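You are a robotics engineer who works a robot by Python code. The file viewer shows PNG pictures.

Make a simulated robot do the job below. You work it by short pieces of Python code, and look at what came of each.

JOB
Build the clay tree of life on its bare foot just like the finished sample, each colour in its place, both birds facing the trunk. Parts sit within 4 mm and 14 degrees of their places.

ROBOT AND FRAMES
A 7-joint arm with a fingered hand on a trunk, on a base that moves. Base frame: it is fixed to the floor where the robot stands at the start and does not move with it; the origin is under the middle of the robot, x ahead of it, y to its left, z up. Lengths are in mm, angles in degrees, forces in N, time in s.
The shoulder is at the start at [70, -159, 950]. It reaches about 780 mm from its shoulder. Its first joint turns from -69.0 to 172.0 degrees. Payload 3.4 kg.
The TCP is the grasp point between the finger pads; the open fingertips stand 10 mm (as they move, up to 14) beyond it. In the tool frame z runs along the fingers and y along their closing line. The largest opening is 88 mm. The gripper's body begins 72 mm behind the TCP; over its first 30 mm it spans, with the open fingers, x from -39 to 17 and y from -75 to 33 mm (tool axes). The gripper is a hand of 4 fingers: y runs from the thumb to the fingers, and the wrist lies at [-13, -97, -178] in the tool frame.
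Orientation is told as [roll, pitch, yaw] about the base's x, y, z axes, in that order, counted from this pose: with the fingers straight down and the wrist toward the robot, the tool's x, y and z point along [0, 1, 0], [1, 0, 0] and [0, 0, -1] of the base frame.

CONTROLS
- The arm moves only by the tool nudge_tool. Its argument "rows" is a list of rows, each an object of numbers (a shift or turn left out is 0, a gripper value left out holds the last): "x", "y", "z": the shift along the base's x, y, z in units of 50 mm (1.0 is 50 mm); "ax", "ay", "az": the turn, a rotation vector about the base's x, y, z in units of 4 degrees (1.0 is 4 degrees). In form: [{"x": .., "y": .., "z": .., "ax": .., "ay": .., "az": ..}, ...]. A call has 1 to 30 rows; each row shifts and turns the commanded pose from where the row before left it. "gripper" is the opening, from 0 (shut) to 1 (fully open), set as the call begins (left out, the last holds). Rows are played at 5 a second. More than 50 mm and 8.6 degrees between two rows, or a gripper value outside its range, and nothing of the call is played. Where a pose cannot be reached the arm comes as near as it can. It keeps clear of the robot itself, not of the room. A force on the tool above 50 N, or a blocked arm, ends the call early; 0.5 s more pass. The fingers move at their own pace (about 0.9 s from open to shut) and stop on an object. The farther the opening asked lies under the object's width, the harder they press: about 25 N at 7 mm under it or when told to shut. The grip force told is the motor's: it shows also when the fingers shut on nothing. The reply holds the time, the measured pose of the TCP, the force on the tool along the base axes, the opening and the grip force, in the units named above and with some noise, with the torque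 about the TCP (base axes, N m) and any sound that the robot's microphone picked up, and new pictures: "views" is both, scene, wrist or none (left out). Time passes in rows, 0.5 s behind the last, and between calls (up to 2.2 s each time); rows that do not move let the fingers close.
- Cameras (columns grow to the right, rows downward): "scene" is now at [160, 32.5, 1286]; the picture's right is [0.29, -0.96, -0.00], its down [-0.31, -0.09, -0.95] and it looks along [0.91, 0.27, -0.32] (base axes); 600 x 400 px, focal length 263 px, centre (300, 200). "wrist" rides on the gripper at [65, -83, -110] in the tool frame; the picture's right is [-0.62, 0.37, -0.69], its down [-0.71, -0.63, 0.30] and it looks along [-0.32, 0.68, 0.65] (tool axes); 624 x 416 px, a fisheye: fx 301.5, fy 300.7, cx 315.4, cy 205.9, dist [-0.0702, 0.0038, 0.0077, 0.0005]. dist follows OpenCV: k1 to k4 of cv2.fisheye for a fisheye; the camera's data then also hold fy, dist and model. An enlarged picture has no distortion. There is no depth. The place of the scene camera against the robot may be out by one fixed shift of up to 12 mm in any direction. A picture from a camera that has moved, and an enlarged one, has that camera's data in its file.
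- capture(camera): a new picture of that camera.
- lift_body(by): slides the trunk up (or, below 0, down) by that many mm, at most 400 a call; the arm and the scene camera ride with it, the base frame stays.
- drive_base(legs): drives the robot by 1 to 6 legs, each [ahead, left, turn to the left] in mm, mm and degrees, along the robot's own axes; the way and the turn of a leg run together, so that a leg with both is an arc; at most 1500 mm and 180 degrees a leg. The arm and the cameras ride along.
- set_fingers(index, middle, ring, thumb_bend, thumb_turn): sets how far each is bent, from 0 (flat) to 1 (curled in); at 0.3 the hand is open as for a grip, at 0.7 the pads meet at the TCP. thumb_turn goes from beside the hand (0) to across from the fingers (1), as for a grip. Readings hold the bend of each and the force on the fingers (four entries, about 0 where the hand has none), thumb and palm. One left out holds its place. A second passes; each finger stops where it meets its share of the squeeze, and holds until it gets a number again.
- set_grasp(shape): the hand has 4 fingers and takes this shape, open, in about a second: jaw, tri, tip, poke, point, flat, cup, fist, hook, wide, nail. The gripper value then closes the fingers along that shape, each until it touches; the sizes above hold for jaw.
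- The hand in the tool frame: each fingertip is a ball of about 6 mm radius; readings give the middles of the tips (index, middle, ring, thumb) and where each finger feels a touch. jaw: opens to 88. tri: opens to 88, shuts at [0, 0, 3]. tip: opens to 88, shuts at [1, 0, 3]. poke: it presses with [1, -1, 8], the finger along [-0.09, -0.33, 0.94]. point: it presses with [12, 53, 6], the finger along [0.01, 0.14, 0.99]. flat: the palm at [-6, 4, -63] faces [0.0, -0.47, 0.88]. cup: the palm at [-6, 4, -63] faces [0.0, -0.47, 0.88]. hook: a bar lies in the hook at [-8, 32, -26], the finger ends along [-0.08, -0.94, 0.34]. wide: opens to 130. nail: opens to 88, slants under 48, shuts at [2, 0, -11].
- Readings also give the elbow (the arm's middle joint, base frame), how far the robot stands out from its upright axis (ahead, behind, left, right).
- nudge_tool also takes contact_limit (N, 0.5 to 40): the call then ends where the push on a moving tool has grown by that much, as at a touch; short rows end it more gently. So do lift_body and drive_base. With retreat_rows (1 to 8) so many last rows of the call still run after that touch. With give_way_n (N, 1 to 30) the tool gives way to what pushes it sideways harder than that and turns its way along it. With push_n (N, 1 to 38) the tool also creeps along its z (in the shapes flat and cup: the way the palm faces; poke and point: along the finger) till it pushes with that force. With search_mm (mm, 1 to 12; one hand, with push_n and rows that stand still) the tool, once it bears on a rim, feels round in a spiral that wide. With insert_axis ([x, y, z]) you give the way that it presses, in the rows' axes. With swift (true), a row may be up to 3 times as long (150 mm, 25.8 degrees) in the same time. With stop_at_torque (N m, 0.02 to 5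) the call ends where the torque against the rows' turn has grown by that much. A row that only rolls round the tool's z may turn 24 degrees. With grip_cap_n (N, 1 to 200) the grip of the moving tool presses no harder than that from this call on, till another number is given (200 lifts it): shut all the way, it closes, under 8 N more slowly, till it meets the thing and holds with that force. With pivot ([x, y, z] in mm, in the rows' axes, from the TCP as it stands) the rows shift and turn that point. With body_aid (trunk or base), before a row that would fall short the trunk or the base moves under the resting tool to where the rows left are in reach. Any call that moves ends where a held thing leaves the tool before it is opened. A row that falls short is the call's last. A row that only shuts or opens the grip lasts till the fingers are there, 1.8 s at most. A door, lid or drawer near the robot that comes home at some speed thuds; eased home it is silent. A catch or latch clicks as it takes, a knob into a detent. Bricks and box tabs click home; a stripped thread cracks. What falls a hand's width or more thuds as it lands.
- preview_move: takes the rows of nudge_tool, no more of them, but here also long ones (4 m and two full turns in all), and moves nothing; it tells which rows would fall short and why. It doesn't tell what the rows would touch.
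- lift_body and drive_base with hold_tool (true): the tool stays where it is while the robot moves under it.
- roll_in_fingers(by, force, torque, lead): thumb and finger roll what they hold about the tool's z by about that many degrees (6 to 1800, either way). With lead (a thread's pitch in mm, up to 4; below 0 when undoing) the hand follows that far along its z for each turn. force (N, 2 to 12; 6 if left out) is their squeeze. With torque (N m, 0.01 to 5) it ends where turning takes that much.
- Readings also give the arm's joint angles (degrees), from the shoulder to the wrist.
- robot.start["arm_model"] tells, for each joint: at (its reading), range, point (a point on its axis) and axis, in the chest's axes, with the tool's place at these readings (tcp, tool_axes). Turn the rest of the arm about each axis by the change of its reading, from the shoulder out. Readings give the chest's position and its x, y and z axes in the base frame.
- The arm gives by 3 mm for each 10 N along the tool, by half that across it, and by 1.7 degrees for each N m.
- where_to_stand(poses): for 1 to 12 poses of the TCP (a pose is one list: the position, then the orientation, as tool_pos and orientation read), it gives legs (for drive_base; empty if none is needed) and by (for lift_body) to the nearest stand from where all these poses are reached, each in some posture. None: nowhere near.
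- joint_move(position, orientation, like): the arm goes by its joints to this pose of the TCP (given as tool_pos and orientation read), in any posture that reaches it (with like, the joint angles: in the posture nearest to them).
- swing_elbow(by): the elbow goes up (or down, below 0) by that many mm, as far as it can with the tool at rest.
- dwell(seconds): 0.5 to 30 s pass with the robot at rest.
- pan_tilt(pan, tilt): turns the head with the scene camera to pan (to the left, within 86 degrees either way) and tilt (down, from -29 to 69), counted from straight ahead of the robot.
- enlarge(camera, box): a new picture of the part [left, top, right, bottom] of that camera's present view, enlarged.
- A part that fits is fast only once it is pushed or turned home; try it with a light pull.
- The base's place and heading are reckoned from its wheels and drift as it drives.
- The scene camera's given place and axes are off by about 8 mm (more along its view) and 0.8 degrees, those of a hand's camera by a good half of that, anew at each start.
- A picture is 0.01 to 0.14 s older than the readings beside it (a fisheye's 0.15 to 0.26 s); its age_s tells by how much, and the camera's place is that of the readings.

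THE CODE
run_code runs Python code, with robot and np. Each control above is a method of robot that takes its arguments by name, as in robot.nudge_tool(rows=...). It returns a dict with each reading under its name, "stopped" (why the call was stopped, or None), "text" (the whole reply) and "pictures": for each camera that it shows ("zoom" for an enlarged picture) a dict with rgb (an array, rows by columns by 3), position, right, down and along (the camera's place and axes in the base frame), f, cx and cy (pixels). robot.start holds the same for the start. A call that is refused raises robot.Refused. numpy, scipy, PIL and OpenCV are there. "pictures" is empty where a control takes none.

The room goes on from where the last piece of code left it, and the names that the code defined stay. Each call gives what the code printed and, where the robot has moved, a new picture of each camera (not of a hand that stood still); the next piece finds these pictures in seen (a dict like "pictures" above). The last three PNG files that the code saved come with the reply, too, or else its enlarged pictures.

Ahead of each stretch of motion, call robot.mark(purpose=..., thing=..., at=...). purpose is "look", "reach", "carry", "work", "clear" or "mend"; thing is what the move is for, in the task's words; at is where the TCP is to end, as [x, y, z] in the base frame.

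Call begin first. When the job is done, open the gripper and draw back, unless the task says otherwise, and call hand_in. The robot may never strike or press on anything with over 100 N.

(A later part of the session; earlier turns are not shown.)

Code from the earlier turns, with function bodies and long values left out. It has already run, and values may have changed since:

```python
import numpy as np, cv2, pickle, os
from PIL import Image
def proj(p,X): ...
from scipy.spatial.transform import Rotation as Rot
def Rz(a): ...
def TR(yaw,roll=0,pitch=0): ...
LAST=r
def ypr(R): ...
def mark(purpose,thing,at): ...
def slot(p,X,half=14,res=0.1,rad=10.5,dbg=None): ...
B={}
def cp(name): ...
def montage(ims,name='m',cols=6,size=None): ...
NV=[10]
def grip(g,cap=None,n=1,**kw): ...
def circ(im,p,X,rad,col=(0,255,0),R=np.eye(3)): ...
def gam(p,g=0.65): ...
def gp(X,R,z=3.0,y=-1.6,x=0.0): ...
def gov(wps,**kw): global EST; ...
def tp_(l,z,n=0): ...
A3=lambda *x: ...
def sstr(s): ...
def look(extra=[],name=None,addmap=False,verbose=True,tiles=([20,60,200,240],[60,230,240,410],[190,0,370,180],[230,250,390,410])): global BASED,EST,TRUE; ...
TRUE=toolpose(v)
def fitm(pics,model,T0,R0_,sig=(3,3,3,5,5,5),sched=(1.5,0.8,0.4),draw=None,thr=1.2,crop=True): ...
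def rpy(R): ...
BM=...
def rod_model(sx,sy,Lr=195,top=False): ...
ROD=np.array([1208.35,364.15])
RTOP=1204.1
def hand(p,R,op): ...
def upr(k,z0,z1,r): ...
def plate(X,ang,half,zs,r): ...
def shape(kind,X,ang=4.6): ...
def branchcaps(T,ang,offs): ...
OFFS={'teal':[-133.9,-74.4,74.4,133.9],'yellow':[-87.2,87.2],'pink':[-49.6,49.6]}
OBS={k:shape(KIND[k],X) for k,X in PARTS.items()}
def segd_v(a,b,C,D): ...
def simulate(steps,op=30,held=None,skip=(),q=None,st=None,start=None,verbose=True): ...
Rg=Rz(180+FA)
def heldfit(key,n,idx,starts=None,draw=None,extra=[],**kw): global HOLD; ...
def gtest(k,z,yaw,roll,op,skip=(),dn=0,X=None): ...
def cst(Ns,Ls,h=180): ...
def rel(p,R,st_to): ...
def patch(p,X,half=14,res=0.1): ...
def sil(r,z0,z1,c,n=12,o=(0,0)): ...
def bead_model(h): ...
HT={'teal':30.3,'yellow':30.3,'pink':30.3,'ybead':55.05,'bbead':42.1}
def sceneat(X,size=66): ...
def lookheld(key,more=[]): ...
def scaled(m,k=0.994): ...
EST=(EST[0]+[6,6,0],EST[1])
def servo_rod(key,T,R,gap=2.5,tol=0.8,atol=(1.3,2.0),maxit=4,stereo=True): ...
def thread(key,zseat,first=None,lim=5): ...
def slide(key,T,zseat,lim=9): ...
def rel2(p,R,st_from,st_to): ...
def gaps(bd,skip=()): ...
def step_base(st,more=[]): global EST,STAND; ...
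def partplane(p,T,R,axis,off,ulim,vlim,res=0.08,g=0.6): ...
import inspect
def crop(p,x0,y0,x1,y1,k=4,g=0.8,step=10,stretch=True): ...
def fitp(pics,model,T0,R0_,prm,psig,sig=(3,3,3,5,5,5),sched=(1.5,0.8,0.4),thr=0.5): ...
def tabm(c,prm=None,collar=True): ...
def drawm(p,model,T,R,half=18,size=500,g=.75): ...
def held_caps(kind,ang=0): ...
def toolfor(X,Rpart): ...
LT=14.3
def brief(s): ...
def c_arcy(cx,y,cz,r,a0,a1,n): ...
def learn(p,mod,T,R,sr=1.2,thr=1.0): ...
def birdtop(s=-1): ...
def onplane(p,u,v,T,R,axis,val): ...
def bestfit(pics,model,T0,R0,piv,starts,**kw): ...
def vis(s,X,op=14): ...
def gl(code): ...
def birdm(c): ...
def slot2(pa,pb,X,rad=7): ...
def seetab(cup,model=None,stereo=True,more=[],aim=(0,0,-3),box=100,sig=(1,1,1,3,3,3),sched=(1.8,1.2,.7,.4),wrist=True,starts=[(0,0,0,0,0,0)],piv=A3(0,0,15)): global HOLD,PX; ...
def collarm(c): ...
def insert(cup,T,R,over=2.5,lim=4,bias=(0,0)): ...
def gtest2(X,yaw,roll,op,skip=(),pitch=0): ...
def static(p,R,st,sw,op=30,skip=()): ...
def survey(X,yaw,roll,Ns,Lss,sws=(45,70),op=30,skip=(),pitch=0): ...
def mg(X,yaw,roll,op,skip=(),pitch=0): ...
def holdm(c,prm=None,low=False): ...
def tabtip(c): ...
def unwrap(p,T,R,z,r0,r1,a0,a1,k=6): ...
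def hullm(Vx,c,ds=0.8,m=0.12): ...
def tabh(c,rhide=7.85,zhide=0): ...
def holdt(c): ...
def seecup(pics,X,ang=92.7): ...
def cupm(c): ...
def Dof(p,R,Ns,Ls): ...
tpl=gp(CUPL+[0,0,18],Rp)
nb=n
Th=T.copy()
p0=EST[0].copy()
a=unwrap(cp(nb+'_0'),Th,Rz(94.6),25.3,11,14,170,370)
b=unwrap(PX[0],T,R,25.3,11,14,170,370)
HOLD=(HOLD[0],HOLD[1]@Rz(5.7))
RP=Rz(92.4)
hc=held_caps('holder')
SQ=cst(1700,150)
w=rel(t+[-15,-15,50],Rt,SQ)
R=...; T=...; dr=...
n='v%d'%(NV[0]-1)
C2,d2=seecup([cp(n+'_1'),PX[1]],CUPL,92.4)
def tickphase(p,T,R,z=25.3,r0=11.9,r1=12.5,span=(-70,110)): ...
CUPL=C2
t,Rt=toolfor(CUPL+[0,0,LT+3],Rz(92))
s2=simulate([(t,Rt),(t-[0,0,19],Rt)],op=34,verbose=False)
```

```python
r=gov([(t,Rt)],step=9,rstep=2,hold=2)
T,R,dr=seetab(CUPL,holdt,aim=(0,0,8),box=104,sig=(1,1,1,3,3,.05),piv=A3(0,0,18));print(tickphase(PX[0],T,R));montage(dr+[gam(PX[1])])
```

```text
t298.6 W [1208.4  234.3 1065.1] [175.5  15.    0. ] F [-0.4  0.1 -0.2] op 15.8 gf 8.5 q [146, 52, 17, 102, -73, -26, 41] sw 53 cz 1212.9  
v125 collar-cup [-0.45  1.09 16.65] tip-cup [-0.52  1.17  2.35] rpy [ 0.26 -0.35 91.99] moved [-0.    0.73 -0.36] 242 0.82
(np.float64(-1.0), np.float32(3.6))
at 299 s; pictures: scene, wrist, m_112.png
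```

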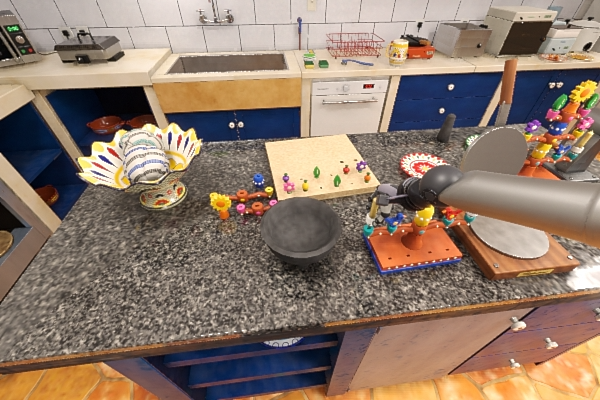

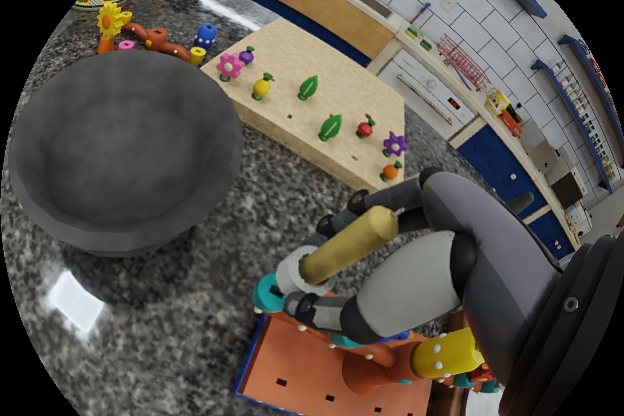

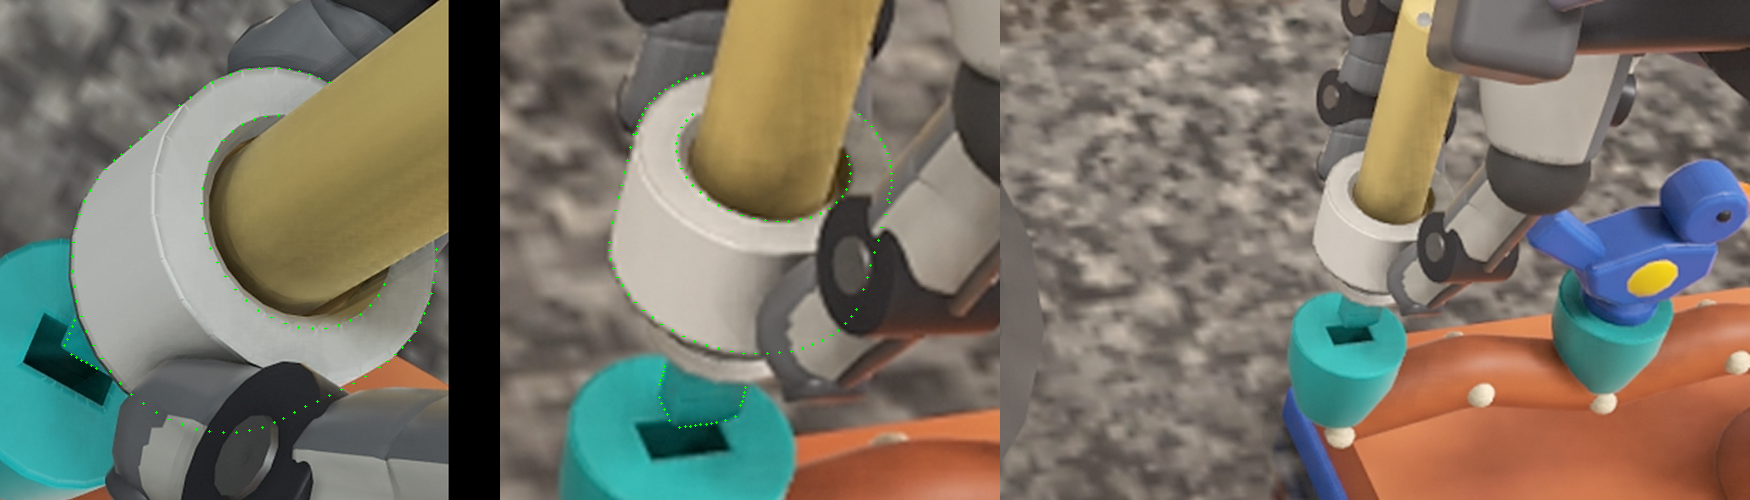

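```python
def insert(cup,T,R,over=2.5,lim=4,bias=(0,0),drift=(0,0)):
    tip=T-R@A3(0,0,LT);e=np.r_[cup[:2]-(0.75*tip+0.25*T)[:2]+bias,0];p0=EST[0].copy();gap=tip[2]-cup[2]
    r=gov([(p0+e+[0,0,-max(gap-1.5,0.5)],None),(p0+e+[0,0,-gap-5],None),(p0+e+[drift[0],drift[1],-(T[2]-cup[2])-over],None)],step=3,blend=0,ease=False,contact_limit=lim,hold=2)
    print('insert: stopped',r['stopped'],'force',r.get('mean force'),'ff',r['finger forces']);return r
r=insert(CUPL,T,R,over=0.7,lim=3,drift=(0.8,0))
T,R,dr=seetab(CUPL,holdm,aim=(0,0,8),box=104,sig=(1,1,1,3,3,.05),piv=A3(0,0,18));montage(dr+[gam(PX[1])])
```

```text
t300.4 W [1209.   234.4 1047.8] [175.5  15.   -0.1] F [-0.2  0.4  0. ] op 15.8 gf 8.5 q [145, 50, 15, 102, -75, -22, 43] sw 50 cz 1212.9  
insert: stopped None force [-0.25, 0.36, 0.02] ff [5.5, 2.8, 0.1, 0.0, 7.9, 0.1]
v127 collar-cup [ 0.57  0.19 -0.44] tip-cup [  0.98   0.11 -14.73] rpy [-1.63  0.35 92.03] moved [ 0.33 -0.11 -0.62] 180 0.87
at 300 s; pictures: scene, wrist, m_113.png
```

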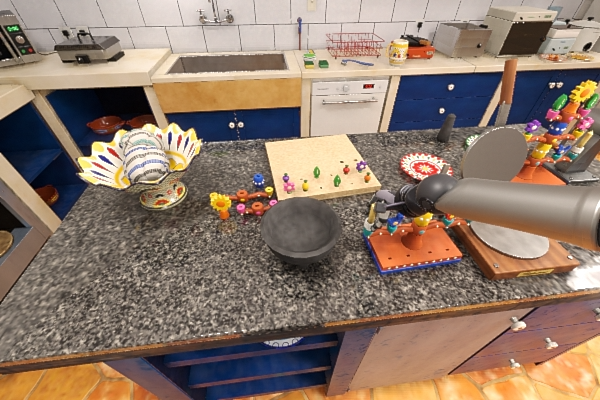

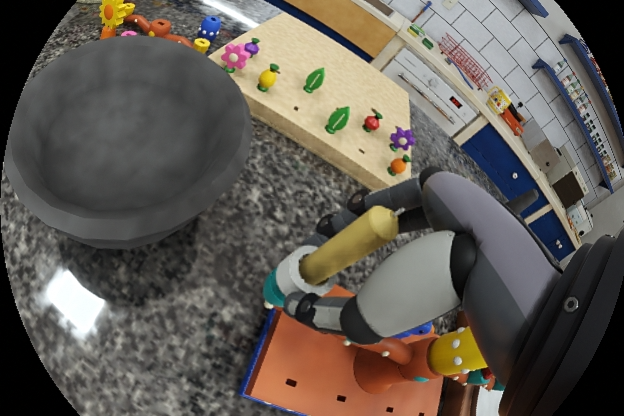

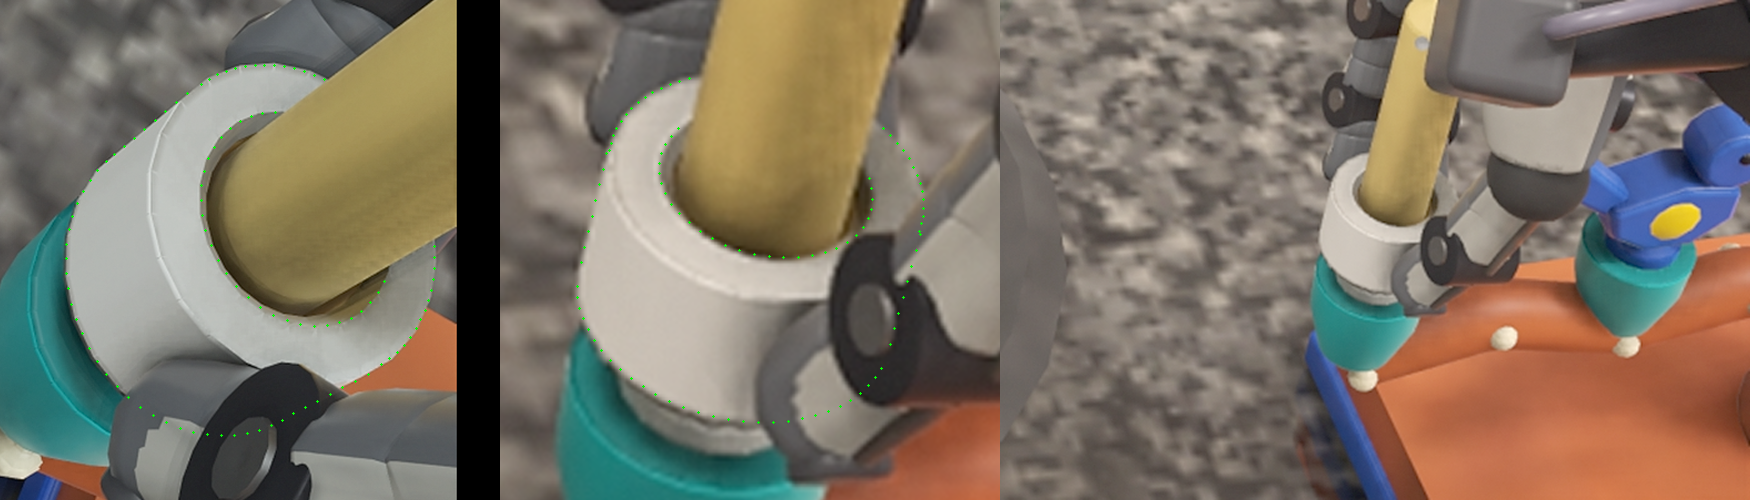

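```python
OBS['holder2']=shape('holder',T)
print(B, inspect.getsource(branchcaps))
Hy=np.array(B['yhub'][:3] if not isinstance(B['yhub'],tuple) else B['yhub'][0],float);print(Hy)
for yaw,roll in[(179.4,27),(179.4,20),(165,25),(150,25)]: print(yaw,roll,gtest2(Hy-[0,0,11],yaw,roll,50,()), gtest2(Hy-[0,0,11],yaw,roll,50,('yellow',)))
```

```text
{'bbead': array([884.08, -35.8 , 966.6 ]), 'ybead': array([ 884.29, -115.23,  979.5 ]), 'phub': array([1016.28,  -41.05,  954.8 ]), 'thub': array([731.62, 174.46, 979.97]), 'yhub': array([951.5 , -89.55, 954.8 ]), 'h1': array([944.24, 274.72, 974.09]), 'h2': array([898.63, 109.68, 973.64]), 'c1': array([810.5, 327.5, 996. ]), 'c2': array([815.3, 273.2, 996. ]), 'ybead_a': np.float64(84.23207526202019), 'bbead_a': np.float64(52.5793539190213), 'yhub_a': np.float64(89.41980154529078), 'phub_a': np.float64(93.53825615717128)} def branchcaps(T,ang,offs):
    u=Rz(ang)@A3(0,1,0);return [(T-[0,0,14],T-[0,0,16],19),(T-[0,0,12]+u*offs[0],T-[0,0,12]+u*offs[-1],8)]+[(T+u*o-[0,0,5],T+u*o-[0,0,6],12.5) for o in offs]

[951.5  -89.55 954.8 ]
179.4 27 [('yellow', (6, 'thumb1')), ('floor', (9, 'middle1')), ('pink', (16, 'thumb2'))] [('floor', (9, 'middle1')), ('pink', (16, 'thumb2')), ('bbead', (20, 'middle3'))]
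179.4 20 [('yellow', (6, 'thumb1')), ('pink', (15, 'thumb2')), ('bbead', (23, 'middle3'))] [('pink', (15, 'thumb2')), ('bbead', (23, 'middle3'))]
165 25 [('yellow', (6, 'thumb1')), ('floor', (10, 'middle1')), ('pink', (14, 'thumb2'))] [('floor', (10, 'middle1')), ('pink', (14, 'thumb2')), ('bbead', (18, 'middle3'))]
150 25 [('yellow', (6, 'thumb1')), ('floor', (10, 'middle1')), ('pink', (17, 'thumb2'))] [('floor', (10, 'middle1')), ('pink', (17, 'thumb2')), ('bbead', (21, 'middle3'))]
at 300 s; pictures: none, as the robot has not moved
```

```python
Hy=B['yhub'].copy();Rk=TR(179.4,25);tk=gp(Hy-[0,0,11],Rk,y=-1.6)
Hb=(Rk.T@(Hy-tk),Rk.T@Rz(179.4));hcb=[(Hb[0]+Hb[1]@a,Hb[0]+Hb[1]@b,r_) for a,b,r_ in branchcaps(A3(0,0,0),0,OFFS['yellow'])]
Rp=Rg@Hb[1].T;top=np.r_[ROD,RTOP+30.3+18]-Rp@Hb[0];seat=np.r_[ROD,1114.3]-Rp@Hb[0]
for Ls in (20,60,100):
    SP=cst(1532,Ls);w=rel(tk+[15,0,150],Rk,SP)
    W1=[(EST[0]+[0,0,90],EST[1]),w]
    s=simulate(W1+[('base',SP),(tk+[0,0,50],Rk),(tk,Rk)],op=50,skip=('yellow',),verbose=False);print(Ls,w[0].round(),brief(s))
    for Nq,Lq in [(1700,160),(1700,220)]:
      SQ=cst(Nq,Lq)
      s2=simulate([(tk+[0,0,110],Rk),(rel2(top+[-20,0,0],Rp,SP,SQ)[0],Rp),('base',SQ),(top,Rp)],op=30,held=hcb,q=s['q'],st=s['st'],start=s['start'],skip=('yellow','floor'),verbose=False);print('   ',Nq,Lq,rel2(top+[-20,0,0],Rp,SP,SQ)[0].round(),brief(s2),vis(s2,np.r_[ROD,RTOP],20))
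      s3=simulate([(seat,Rp)],op=50,q=s2['q'],st=s2['st'],start=s2['start'],skip=('yellow','floor'),verbose=False);print('        down',brief(s3))
```

```text
20 [1127.   41. 1097.] mm (17, 1) D 498 head 343 arm [] [(10, 'floor', 'middle1'), (11, 'holder2', 'thenar')] sw 40 q [106, 20, 35, 71, -61, -9, 47]
    1700 160 [1019.  225. 1244.] mm (35, 1) D 545 head 346 arm [] [(10, 'bowl', 'held3'), (12, 'rod', 'held0')] sw 83 q [135, 60, 53, 57, -46, -71, -3] [(22, 'thumb1'), (32, 'middle1')]
        down mm (35, 1) D 526 head 346 arm [(33, 'rod', 'flange')] [(12, 'rod', 'palm2'), (20, 'ybead', 'middle1')] sw 77 q [125, 69, 50, 71, -47, -53, -8]
    1700 220 [1019.  165. 1244.] mm (30, 1) D 515 head 346 arm [] [(10, 'bowl', 'held3'), (12, 'rod', 'held0')] sw 81 q [140, 60, 50, 71, -50, -64, 8] [(20, 'thumb1'), (32, 'middle1')]
        down mm (30, 1) D 495 head 346 arm [(33, 'rod', 'flange')] [(12, 'rod', 'palm2'), (20, 'ybead', 'middle1')] sw 75 q [130, 68, 45, 83, -53, -46, 5]
60 [1127.    1. 1097.] mm (17, 1) D 502 head 332 arm [] [(10, 'floor', 'middle1'), (11, 'holder2', 'thenar')] sw 34 q [107, 12, 31, 70, -62, -7, 57]
    1700 160 [1019.  265. 1244.] mm (35, 1) D 545 head 344 arm [] [(10, 'bowl', 'held3'), (12, 'rod', 'held0')] sw 83 q [135, 60, 53, 57, -46, -71, -3] [(22, 'thumb1'), (32, 'middle1')]
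        down mm (35, 1) D 526 head 346 arm [(33, 'rod', 'flange')] [(12, 'rod', 'palm2'), (20, 'ybead', 'middle1')] sw 77 q [125, 69, 50, 71, -47, -53, -8]
    1700 220 [1019.  205. 1244.] mm (30, 1) D 515 head 344 arm [] [(10, 'bowl', 'held3'), (12, 'rod', 'held0')] sw 81 q [140, 60, 50, 71, -50, -64, 8] [(20, 'thumb1'), (32, 'middle1')]
        down mm (31, 1) D 495 head 346 arm [(33, 'rod', 'flange')] [(12, 'rod', 'palm2'), (20, 'ybead', 'middle1')] sw 76 q [130, 68, 46, 83, -53, -46, 5]
100 [1127.  -39. 1097.] mm (17, 1) D 508 head 319 arm [] [(10, 'floor', 'middle1'), (11, 'holder2', 'thenar')] sw 30 q [107, 5, 29, 67, -63, -7, 64]
    1700 160 [1019.  305. 1244.] mm (29, 2) D 545 head 334 arm [] [(10, 'bowl', 'held3'), (12, 'rod', 'held0')] sw 83 q [135, 60, 53, 57, -47, -71, -3] [(22, 'thumb1'), (32, 'middle1')]
        down mm (36, 1) D 526 head 346 arm [(33, 'rod', 'flange')] [(12, 'rod', 'palm2'), (20, 'ybead', 'middle1')] sw 77 q [124, 69, 50, 71, -47, -53, -8]
    1700 220 [1019.  245. 1244.] mm (29, 2) D 515 head 334 arm [] [(10, 'bowl', 'held3'), (12, 'rod', 'held0')] sw 81 q [140, 60, 51, 71, -50, -64, 8] [(20, 'thumb1'), (32, 'middle1')]
        down mm (31, 1) D 495 head 346 arm [(33, 'rod', 'flange')] [(12, 'rod', 'palm2'), (20, 'ybead', 'middle1')] sw 76 q [129, 68, 46, 83, -53, -46, 5]
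at 300 s; pictures: none, as the robot has not moved
```

```python
SP=cst(1532,70);w=rel(tk+[15,0,150],Rk,SP)
W1=[(EST[0]+[0,-1.5,90],EST[1]),w]
mark('clear','candle holder',W1[0][0])
grip(40/88,200)
r=gov(W1[:1],step=18,hold=1)
n=look([(CUPL+[0,0,30],110)])
sp=sceneat(tp_(-20,1060),110)
T,R,i_=fitm([cp(n+'_0'),sp],holdm,CUPL,np.eye(3),sig=(2,2,2,3,3,.01),sched=(2.5,1.5,.8,.4));print(T-CUPL,T-tp_(-133.9,1032.7),rpy(R),i_)
montage([gam(cp(n+'_0')),gam(sp)])
```

```text
t301.8 W [1209.1  234.4 1047.7] [175.5  15.    0. ] F [ 0.1  0.  -0. ] op 39.7 gf 0.1 q [145, 50, 15, 102, -75, -22, 43] sw 50 cz 1212.9  
   tips [[7.0, 25.8, 4.3], [-8.6, 25.9, 2.9], [-20.9, -5.9, -46.9], [0.4, -27.5, 2.8]] ff [0.1, 0.1, 0.0, 0.1, 0.0, 0.1] tq [0.03, 0.02, 0.01]
t303.7 W [1208.4  232.4 1138.9] [175.5  15.   -0.1] F [ 0.4 -0.1 -0.3] op 39.5 gf 0.2 q [153, 52, 21, 99, -65, -37, 35] sw 58 cz 1213.4  
v129 n 4332 tool [1207.97  231.37 1140.27] [175.38  15.03   0.07] true-read [-0.5 -1.1  1.4]
[ 0.78 -0.19 -1.12] [-0.75 -0.56 -1.04] [-1.42 -2.14  0.03] {'n': 206, 'inl': 0.95, 'd': array([ 0.78, -0.19, -1.12, -1.42, -2.14,  0.  ])}
at 304 s; pictures: scene, wrist, m_114.png
```

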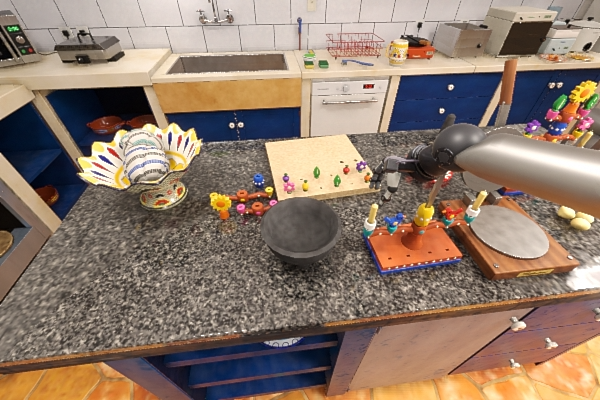

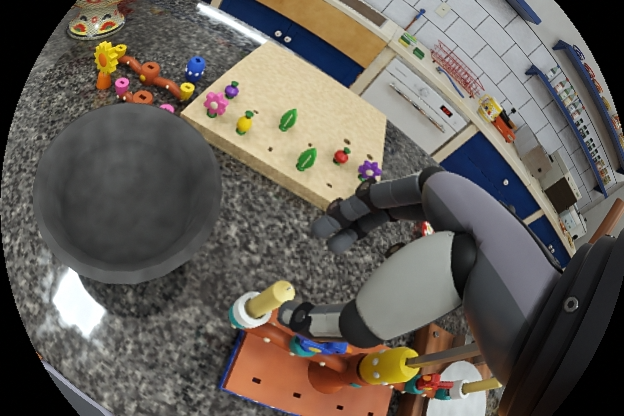

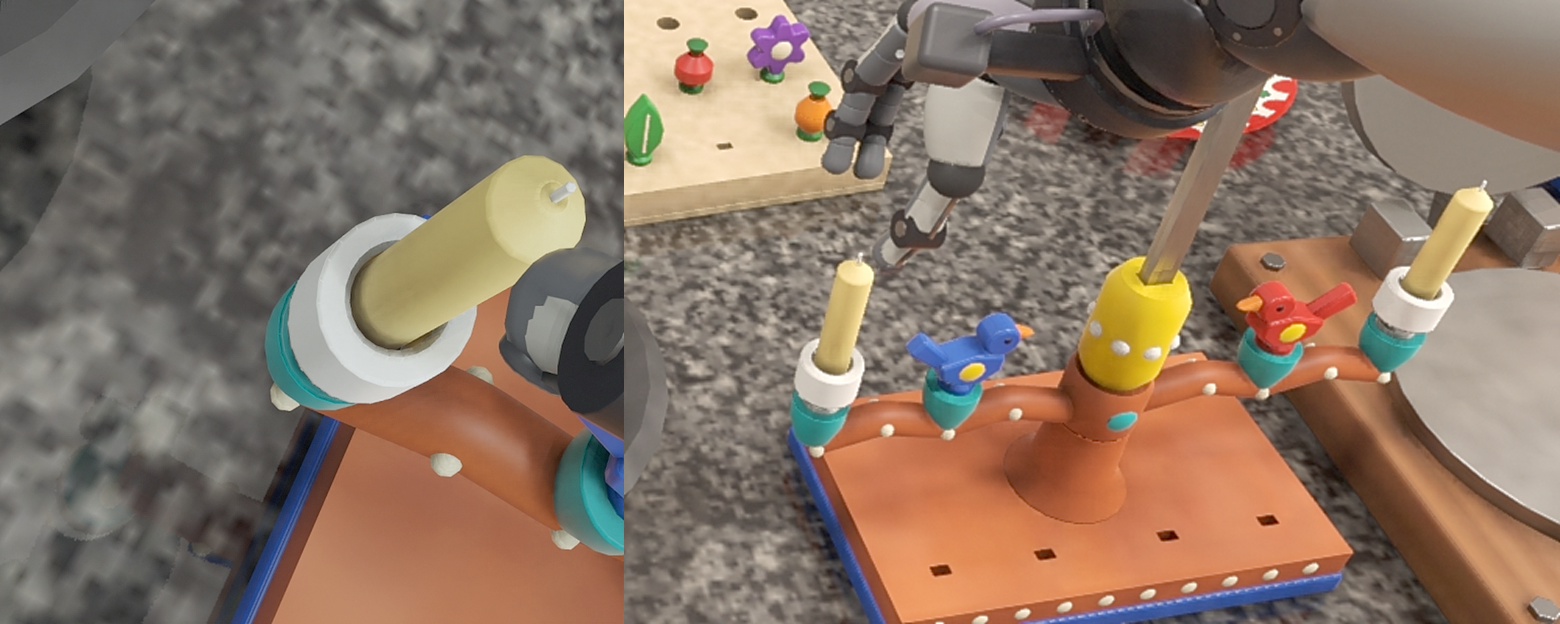

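```python
mark('reach','yellow branch',tk)
r=gov([(EST[0]+[-25,-45,8],EST[1]),w],step=34,rstep=7,blend=30,gripper=52/88)
n=step_base(SP)
r=gov([(tk+[0,0,70],Rk),(tk+[0,0,34],Rk)],step=22,blend=12,hold=2)
u_=Rz(179.4)@A3(0,1,0)
n=look([(Hy,104),(Hy+u_*87.2+[0,0,4],90)]);print(TRUE[0]-tk)
sp=sceneat(Hy,70);pics=[cp(n+'_0'),cp(n+'_1'),sp];dr=[]
T,R,i_=fitm(pics,BM['yellow'],Hy,Rz(179.4),sched=(2.5,1.5,.8,.4),draw=dr);print(T-Hy,rpy(R),i_)
montage(dr)
```

```text
t306.0 W [1125.9   -6.5 1093.8] [179.7  24.9  -0.2] F [0.1 0.3 0.3] op 51.2 gf 0.2 q [126, 18, 38, 80, -58, -22, 54] sw 41 cz 1212.2  
t308.2 W [ 969.6  -83.9 1093.6] [179.3  24.9  -0.4] F [ 0.4 -0.3 -0.4] op 51.2 gf 0.1 q [126, 18, 38, 80, -58, -22, 54] sw 41 cz 1212.2  
base [1602.5  -87.4 -180.3] wanted [1601.9  -88.6  180. ] [693.0, 247.0, 260.0, 307.0]
rebased [0.  1.8] base [1601.1  -88.1 -180.3]
v131 n 4435 tool [ 968.24  -85.04 1097.66] [179.32  24.71  -0.08] true-read [-0.   0.   4.1]
t310.0 W [952.2 -87.4 976.3] [179.3  24.9  -0.4] F [ 0.2 -0.4  0. ] op 51.2 gf 0.0 q [113, 11, 30, 73, -59, -8, 57] sw 32 cz 1211.3  
rebased [-0.   1.9] base [1602.9  -88.3 -180.3]
v132 n 3979 tool [954.14 -87.59 982.4 ] [179.36  24.76  -0.1 ] true-read [0.  0.  6.1]
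[ 4.22  0.68 35.88]
[-0.25 -0.32  0.11] [   0.44    0.47 -178.14] {'n': 246, 'inl': 0.75, 'd': array([-0.25, -0.32,  0.11, -0.43, -0.47,  2.46])}
at 310 s; pictures: scene, wrist, m_115.png
```

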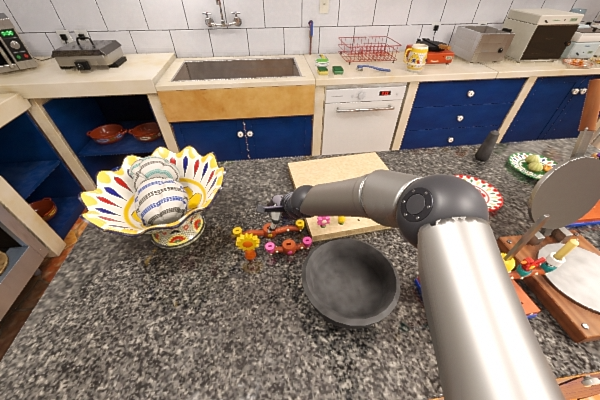

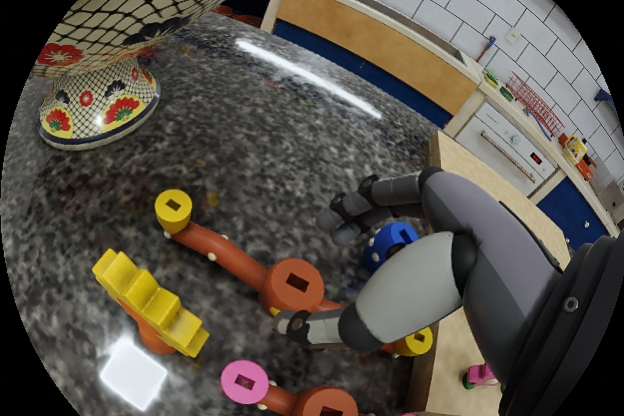

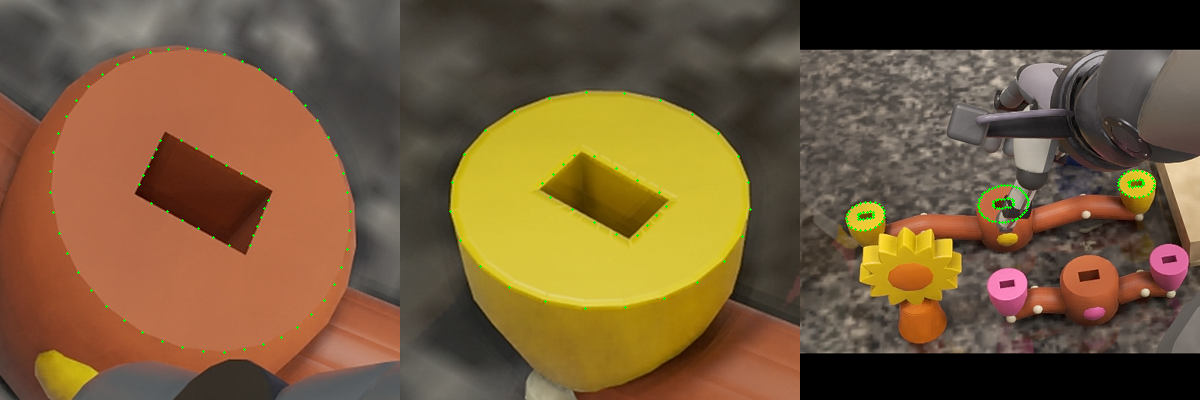

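```python
Hy=T.copy();Ry_=Rz(rpy(R)[2]);Rk=TR(181.9,25);tk=gp(Hy-[0,0,11],Rk,y=-1.6)
r=gov([(tk+[0,0,22],Rk),(tk,Rk)],step=10,blend=0,contact_limit=3,hold=2)
HOLD=(EST[1].T@(Hy-EST[0]),EST[1].T@Ry_)
n,idx=lookheld('yellow');print(TRUE[0]-tk,r['stopped'],LAST['finger forces'])
HOLD=(TRUE[1].T@(Hy-TRUE[0]),TRUE[1].T@Ry_);dr=[];T,R=heldfit('yellow',n,idx,draw=dr);print(TRUE[1].T@(T-[0,0,11]-TRUE[0]))
montage(dr)
```

```text
t312.1 W [948.1 -89.2 941. ] [-178.2   25.3    0.1] F [-0.4  0.7 -0.1] op 51.2 gf 0.0 q [103, 13, 37, 66, -60, -10, 47] sw 41 cz 1211.3  
v134 n 1946 tool [948.21 -88.19 946.56] [-178.09   25.25    0.13] true-read [0.1 1.  5.6]
[-1.41  0.48 -0.07] None [0.0, 0.1, 0.1, 0.1, 0.1, 0.0]
held [951.52 -89.97 955.27] [  -0.07    0.95 -178.45] {'n': 152, 'inl': 0.72, 'd': array([ 0.26, -0.09,  0.36,  0.09, -0.95, -0.31])} moved [ 0.26 -0.09  0.36]
[ 0.73 -3.25  2.88]
at 312 s; pictures: scene, wrist, m_116.png
```

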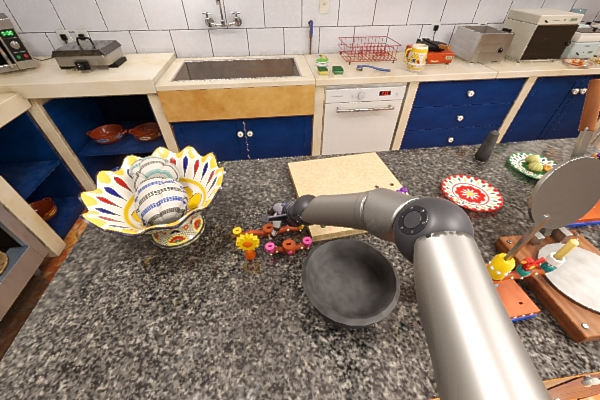

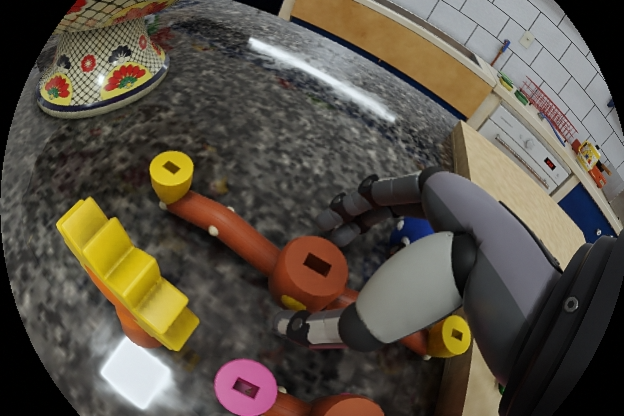

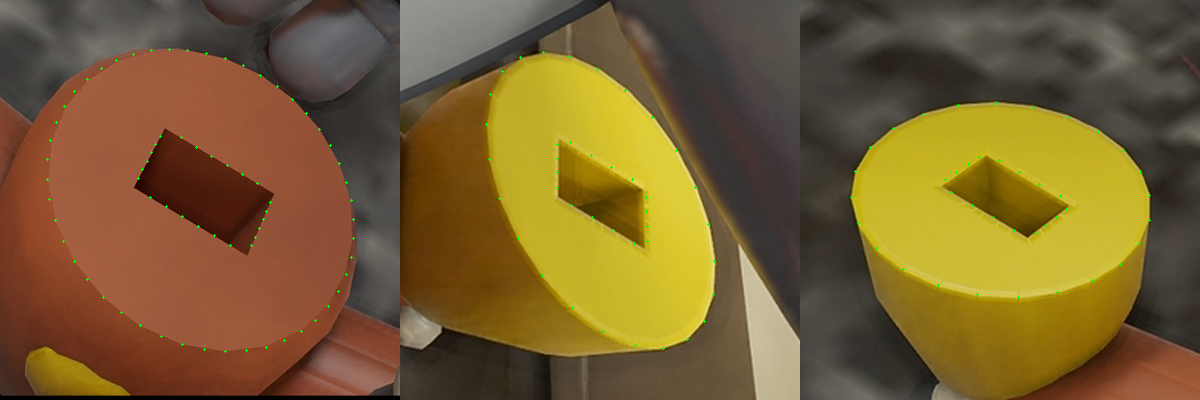

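```python
r=grip(0,18,n=3)
mark('carry','yellow branch',seat)
p0=EST[0].copy()
r=gov([(p0+[0,0,20],None),(p0+[-4,10,115],None)],step=18,blend=0,hold=2)
n,idx=lookheld('yellow');dr=[]
T,R=heldfit('yellow',n,idx,starts=[(0,0,0,0,0,0),(1.5,0,0,0,0,0),(-1.5,0,0,0,0,0),(0,0,0,2,0,0),(0,0,0,-2,0,0),(0,0,0,0,0,3),(0,0,0,0,0,-3)],draw=dr);print(LAST['finger forces'])
montage(dr)
```

```text
t314.4 W [948.1 -89.  940.7] [-178.2   25.3    0.1] F [-0.1  0.   0. ] op 23.3 gf 17.9 q [103, 13, 37, 66, -60, -10, 47] sw 41 cz 1211.3  
   tips [[7.9, 15.4, 4.4], [-7.4, 14.6, 2.9], [-21.1, -6.1, -50.9], [-0.8, -25.3, 2.8]] ff [9.4, 7.8, 0.0, 0.0, 16.9, 0.0] tq [0.0, -0.04, 0.03]
t317.4 W [ 946.1  -78.  1055.6] [-178.3   25.3    0.1] F [ 0.1  0.1 -1.2] op 22.5 gf 18.2 q [115, 20, 44, 71, -57, -23, 43] sw 48 cz 1210.4  
v135 n 6104 tool [ 944.43  -77.95 1060.3 ] [-178.11   25.25    0.16] true-read [-1.6  0.1  4.7]
held [ 949.46  -80.68 1070.37] [   0.81    1.15 -179.54] {'n': 150, 'inl': 0.75, 'd': array([ 0.01,  0.01,  0.01, -0.  ,  0.01,  0.  ])} moved [ 1.72 -0.95  1.36]
[10.5, 7.7, 0.1, 0.1, 18.0, 0.1]
at 317 s; pictures: scene, wrist, m_117.png
```

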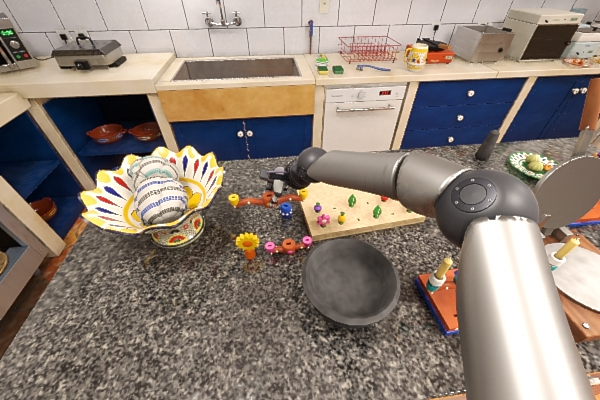

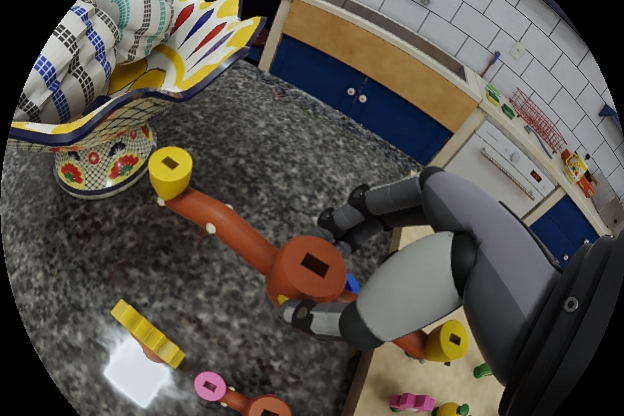

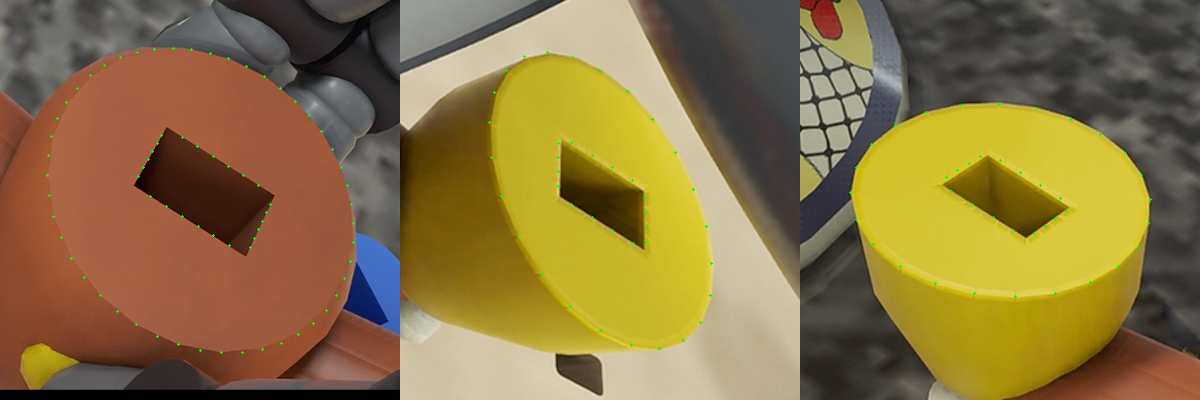

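```python
OBS.pop('yellow',None)
hcb=[(HOLD[0]+HOLD[1]@a,HOLD[0]+HOLD[1]@b,r_) for a,b,r_ in branchcaps(A3(0,0,0),0,OFFS['yellow'])]
t,Rt=toolfor(np.r_[ROD,RTOP+30.3+18],Rg);SQ=cst(1700,175);w=rel(t+[-12,0,8],Rt,SQ)
s2=simulate([w,('base',SQ),(t,Rt)],op=26,held=hcb,verbose=False);print(w[0].round(),ypr(Rt),brief(s2),vis(s2,np.r_[ROD,RTOP+30],20))
assert s2['mm'][0]>10 and s2['D']<560 and min([x[0] for x in s2['gaps'].values()]+[99])>8
r=gov([w],step=30)
n=step_base(SQ)
r=gov([(t,Rt)],step=12,hold=2)
n,idx=lookheld('yellow');sp=sceneat(np.r_[ROD,RTOP+25],66);dr=[]
T,R=heldfit('yellow',n,idx,extra=[sp],draw=dr);print(T-R@A3(0,0,30.3)-np.r_[ROD,RTOP])
im=gam(sp);circ(im,sp,np.r_[ROD,RTOP],3);montage(dr+[im],cols=3)
```

```text
[1026.  265. 1250.] [-176.15   24.4    -0.97] mm (35, 1) D 538 head 346 arm [] [(12, 'rod', 'held0')] sw 83 q [135, 60, 55, 59, -47, -69, -3] [(3, 'thumb1'), (16, 'index1')]
t321.0 W [1028.4  263.4 1246.3] [-176.2   24.6   -1.2] F [-0.6 -0.5 -0.9] op 22.4 gf 17.9 q [133, 56, 54, 54, -44, -69, -4] sw 82 cz 1212.0  
t323.2 W [1193.9  368.6 1245.2] [-176.3   24.6   -1.2] F [-0.4 -0.  -1.8] op 22.2 gf 17.8 q [133, 57, 54, 54, -44, -69, -4] sw 82 cz 1212.8  
base [1769.1   16.3 -180.1] wanted [1769.9   16.4  180. ] [625.0, 259.0, 254.0, 499.0]
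rebased [0.1 3.3] base [1768.3   14.3 -180. ]
v136 n 5865 tool [1192.4  365.6 1248.6] [-176.23   24.64   -1.07] true-read [ 0.  -0.   3.4]
t324.2 W [1202.2  366.1 1240.4] [-176.2   24.6   -1.2] F [-0.   0.2 -1.2] op 22.2 gf 18.4 q [135, 59, 53, 59, -46, -68, -3] sw 83 cz 1212.8  
rebased [-0.   2.4] base [1766.    13.4 -180. ]
v137 n 6956 tool [1199.98  365.19 1242.64] [-176.24   24.6    -1.06] true-read [0.  0.  2.2]
held [1204.45  363.02 1251.35] [   1.56    0.17 -177.5 ] {'n': 193, 'inl': 0.8, 'd': array([-0.86,  0.5 , -1.23, -1.35, -0.3 ,  0.19])} moved [-0.86  0.5  -1.23]
[-3.77 -1.95 16.96]
at 324 s; pictures: scene, wrist, m_118.png
```

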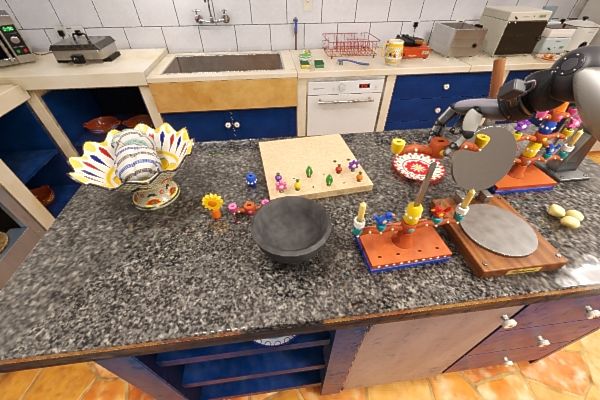

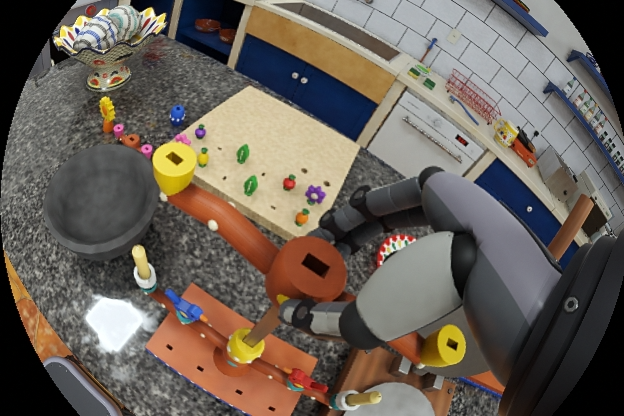

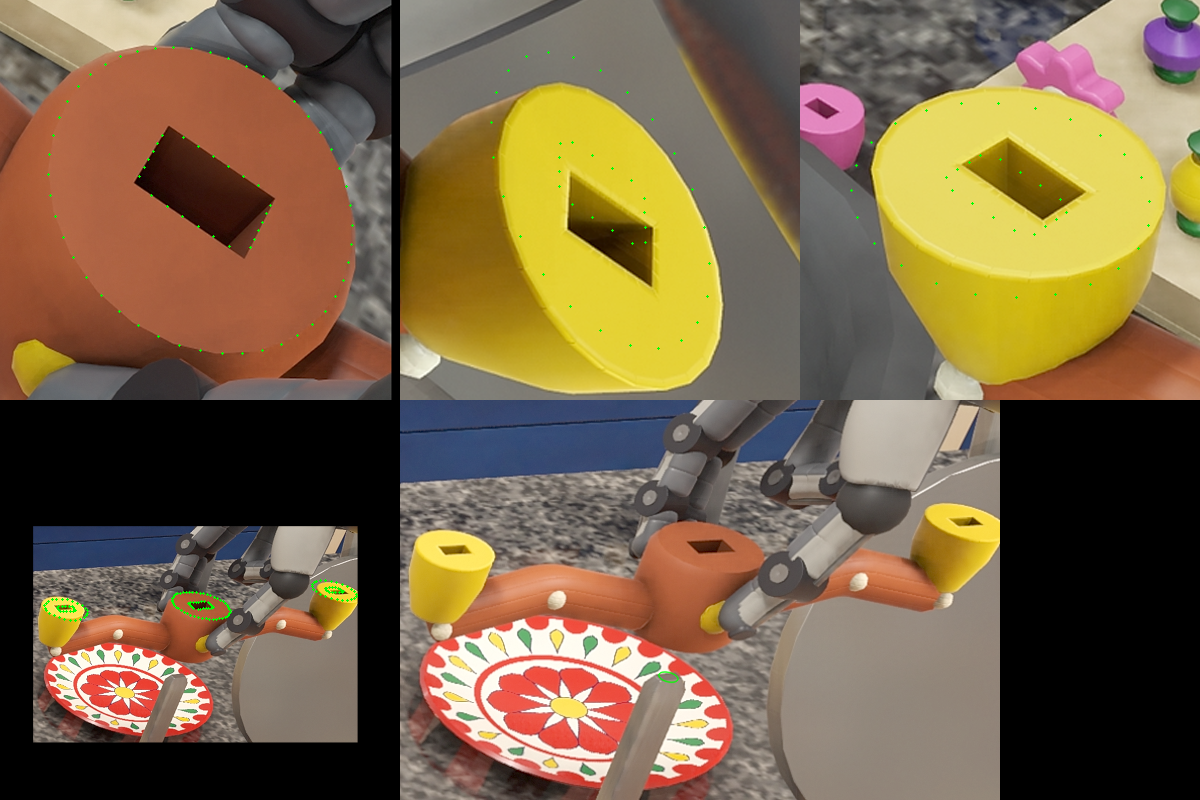

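```python
ST7=[(0,0,0,0,0,0),(0,0,0,0,0,2.5),(0,0,0,0,0,-2.5),(0,0,0,2,0,0),(0,0,0,-2,0,0),(0,0,0,2,0,-2.5),(0,0,0,-2,0,-2.5),(0,0,0,2,0,2.5),(0,0,0,-2,0,2.5)]
dr=[];T,R=heldfit('yellow',n,idx,starts=ST7,extra=[sp],draw=dr);print(T-R@A3(0,0,30.3)-np.r_[ROD,RTOP]);montage(dr,cols=4,size=380)
```

```text
held [1204.57  363.   1251.47] [   1.09    0.04 -179.68] {'n': 284, 'inl': 0.79, 'd': array([-0., -0., -0., -0.,  0., -0.])} moved [ 0.12 -0.02  0.12]
[-3.76 -1.72 17.08]
at 324 s; pictures: m_119.png
```

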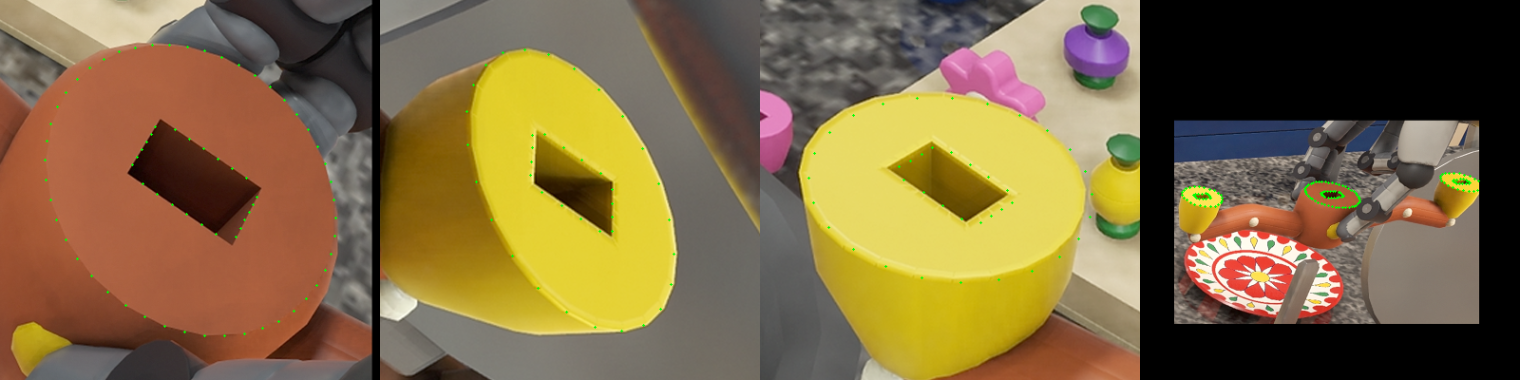

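```python
def seeheld(key,stereo=True,starts=ST7):
    n,idx=lookheld(key);T0=TRUE[0]+TRUE[1]@HOLD[0];ex=[sceneat(T0-[0,0,HT[key]/2],66 if key in OFFS else 44)] if stereo else [];dr=[]
    T,R=heldfit(key,n,idx,starts=starts,extra=ex,draw=dr);e=T-R@A3(0,0,HT[key])-np.r_[ROD,RTOP]
    print('  hole off',e.round(2),'angles',np.degrees(Rot.from_matrix(R@Rg.T).as_rotvec()).round(2));return T,R,dr+[gam(q) for q in ex]
t,Rt=toolfor(np.r_[ROD,RTOP+30.3+2.5],Rg)
r=gov([(t,Rt)],step=8,rstep=2,hold=2)
T,R,dr=seeheld('yellow');montage(dr[:3]+dr[-1:],cols=4,size=380)
```

```text
t325.8 W [1203.8  366.3 1225. ] [-174.2   23.6   -0.9] F [ 0.3 -0.3 -1. ] op 22.1 gf 17.4 q [134, 60, 52, 61, -46, -68, -5] sw 82 cz 1212.8  
v139 n 6718 tool [1204.17  365.83 1227.83] [-174.06   23.59   -0.75] true-read [ 0.4 -0.5  2.8]
held [1208.98  364.27 1236.34] [   0.11   -0.5  -175.51] {'n': 286, 'inl': 0.74, 'd': array([-0.  , -0.  , -0.  ,  0.  , -0.01, -0.  ])} moved [ 0.16  0.61 -0.29]
  hole off [0.37 0.04 1.94] angles [-0.14  0.49  2.09]
at 326 s; pictures: scene, wrist, m_120.png
```

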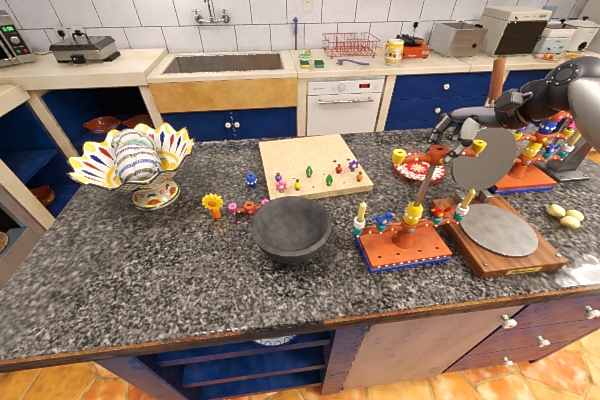

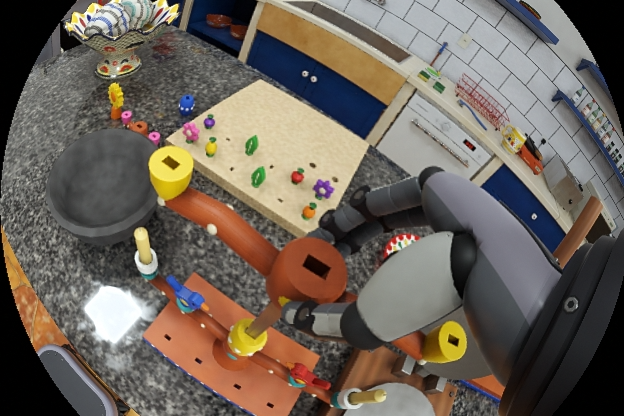

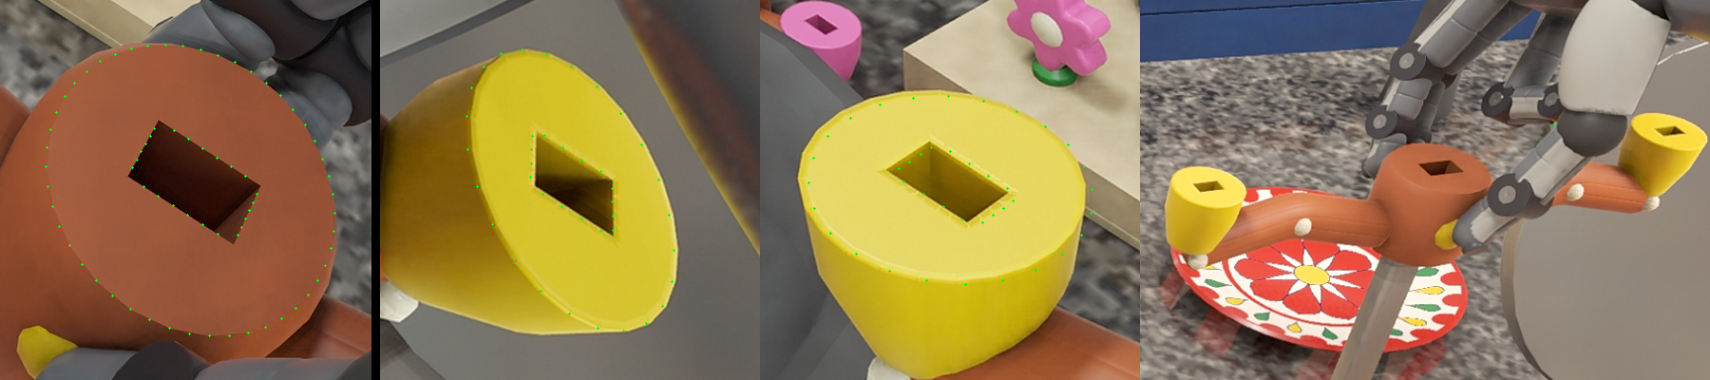

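```python
def about_rod(p,R,deg):
    c=np.r_[ROD,0];return Rz(deg)@(p-c)+c,Rz(deg)@R
p0=EST[0]+[-0.3,0,0];p1,R1=about_rod(p0+[0,0,-34],EST[1],-1.3)
r=gov([(p0+[0,0,-2],EST[1]),(p1,R1)],step=5,blend=0,ease=False,contact_limit=5,hold=2)
T,R,dr=seeheld('yellow');print(r['stopped'],LAST['finger forces']);montage(dr[:3]+dr[-1:],cols=4,size=380)
```

```text
t327.8 W [1202.5  365.2 1190.4] [-175.2   23.    -1.3] F [-0.   1.8 -0.1] op 22.2 gf 18.0 q [134, 64, 50, 67, -48, -62, -4] sw 81 cz 1211.9  
v141 n 5620 tool [1203.28  365.96 1194.56] [-175.09   23.07   -1.12] true-read [0.7 0.8 4.2]
held [1207.96  363.77 1202.83] [  -0.51   -0.77 -177.77] {'n': 280, 'inl': 0.72, 'd': array([-0.01,  0.  , -0.02,  0.01,  0.01, -0.01])} moved [-0.15 -0.48 -0.2 ]
  hole off [ -0.81  -0.13 -31.57] angles [ 0.48  0.79 -0.18]
None [9.6, 9.0, 0.0, 0.1, 18.0, 0.1]
at 328 s; pictures: scene, wrist, m_121.png
```

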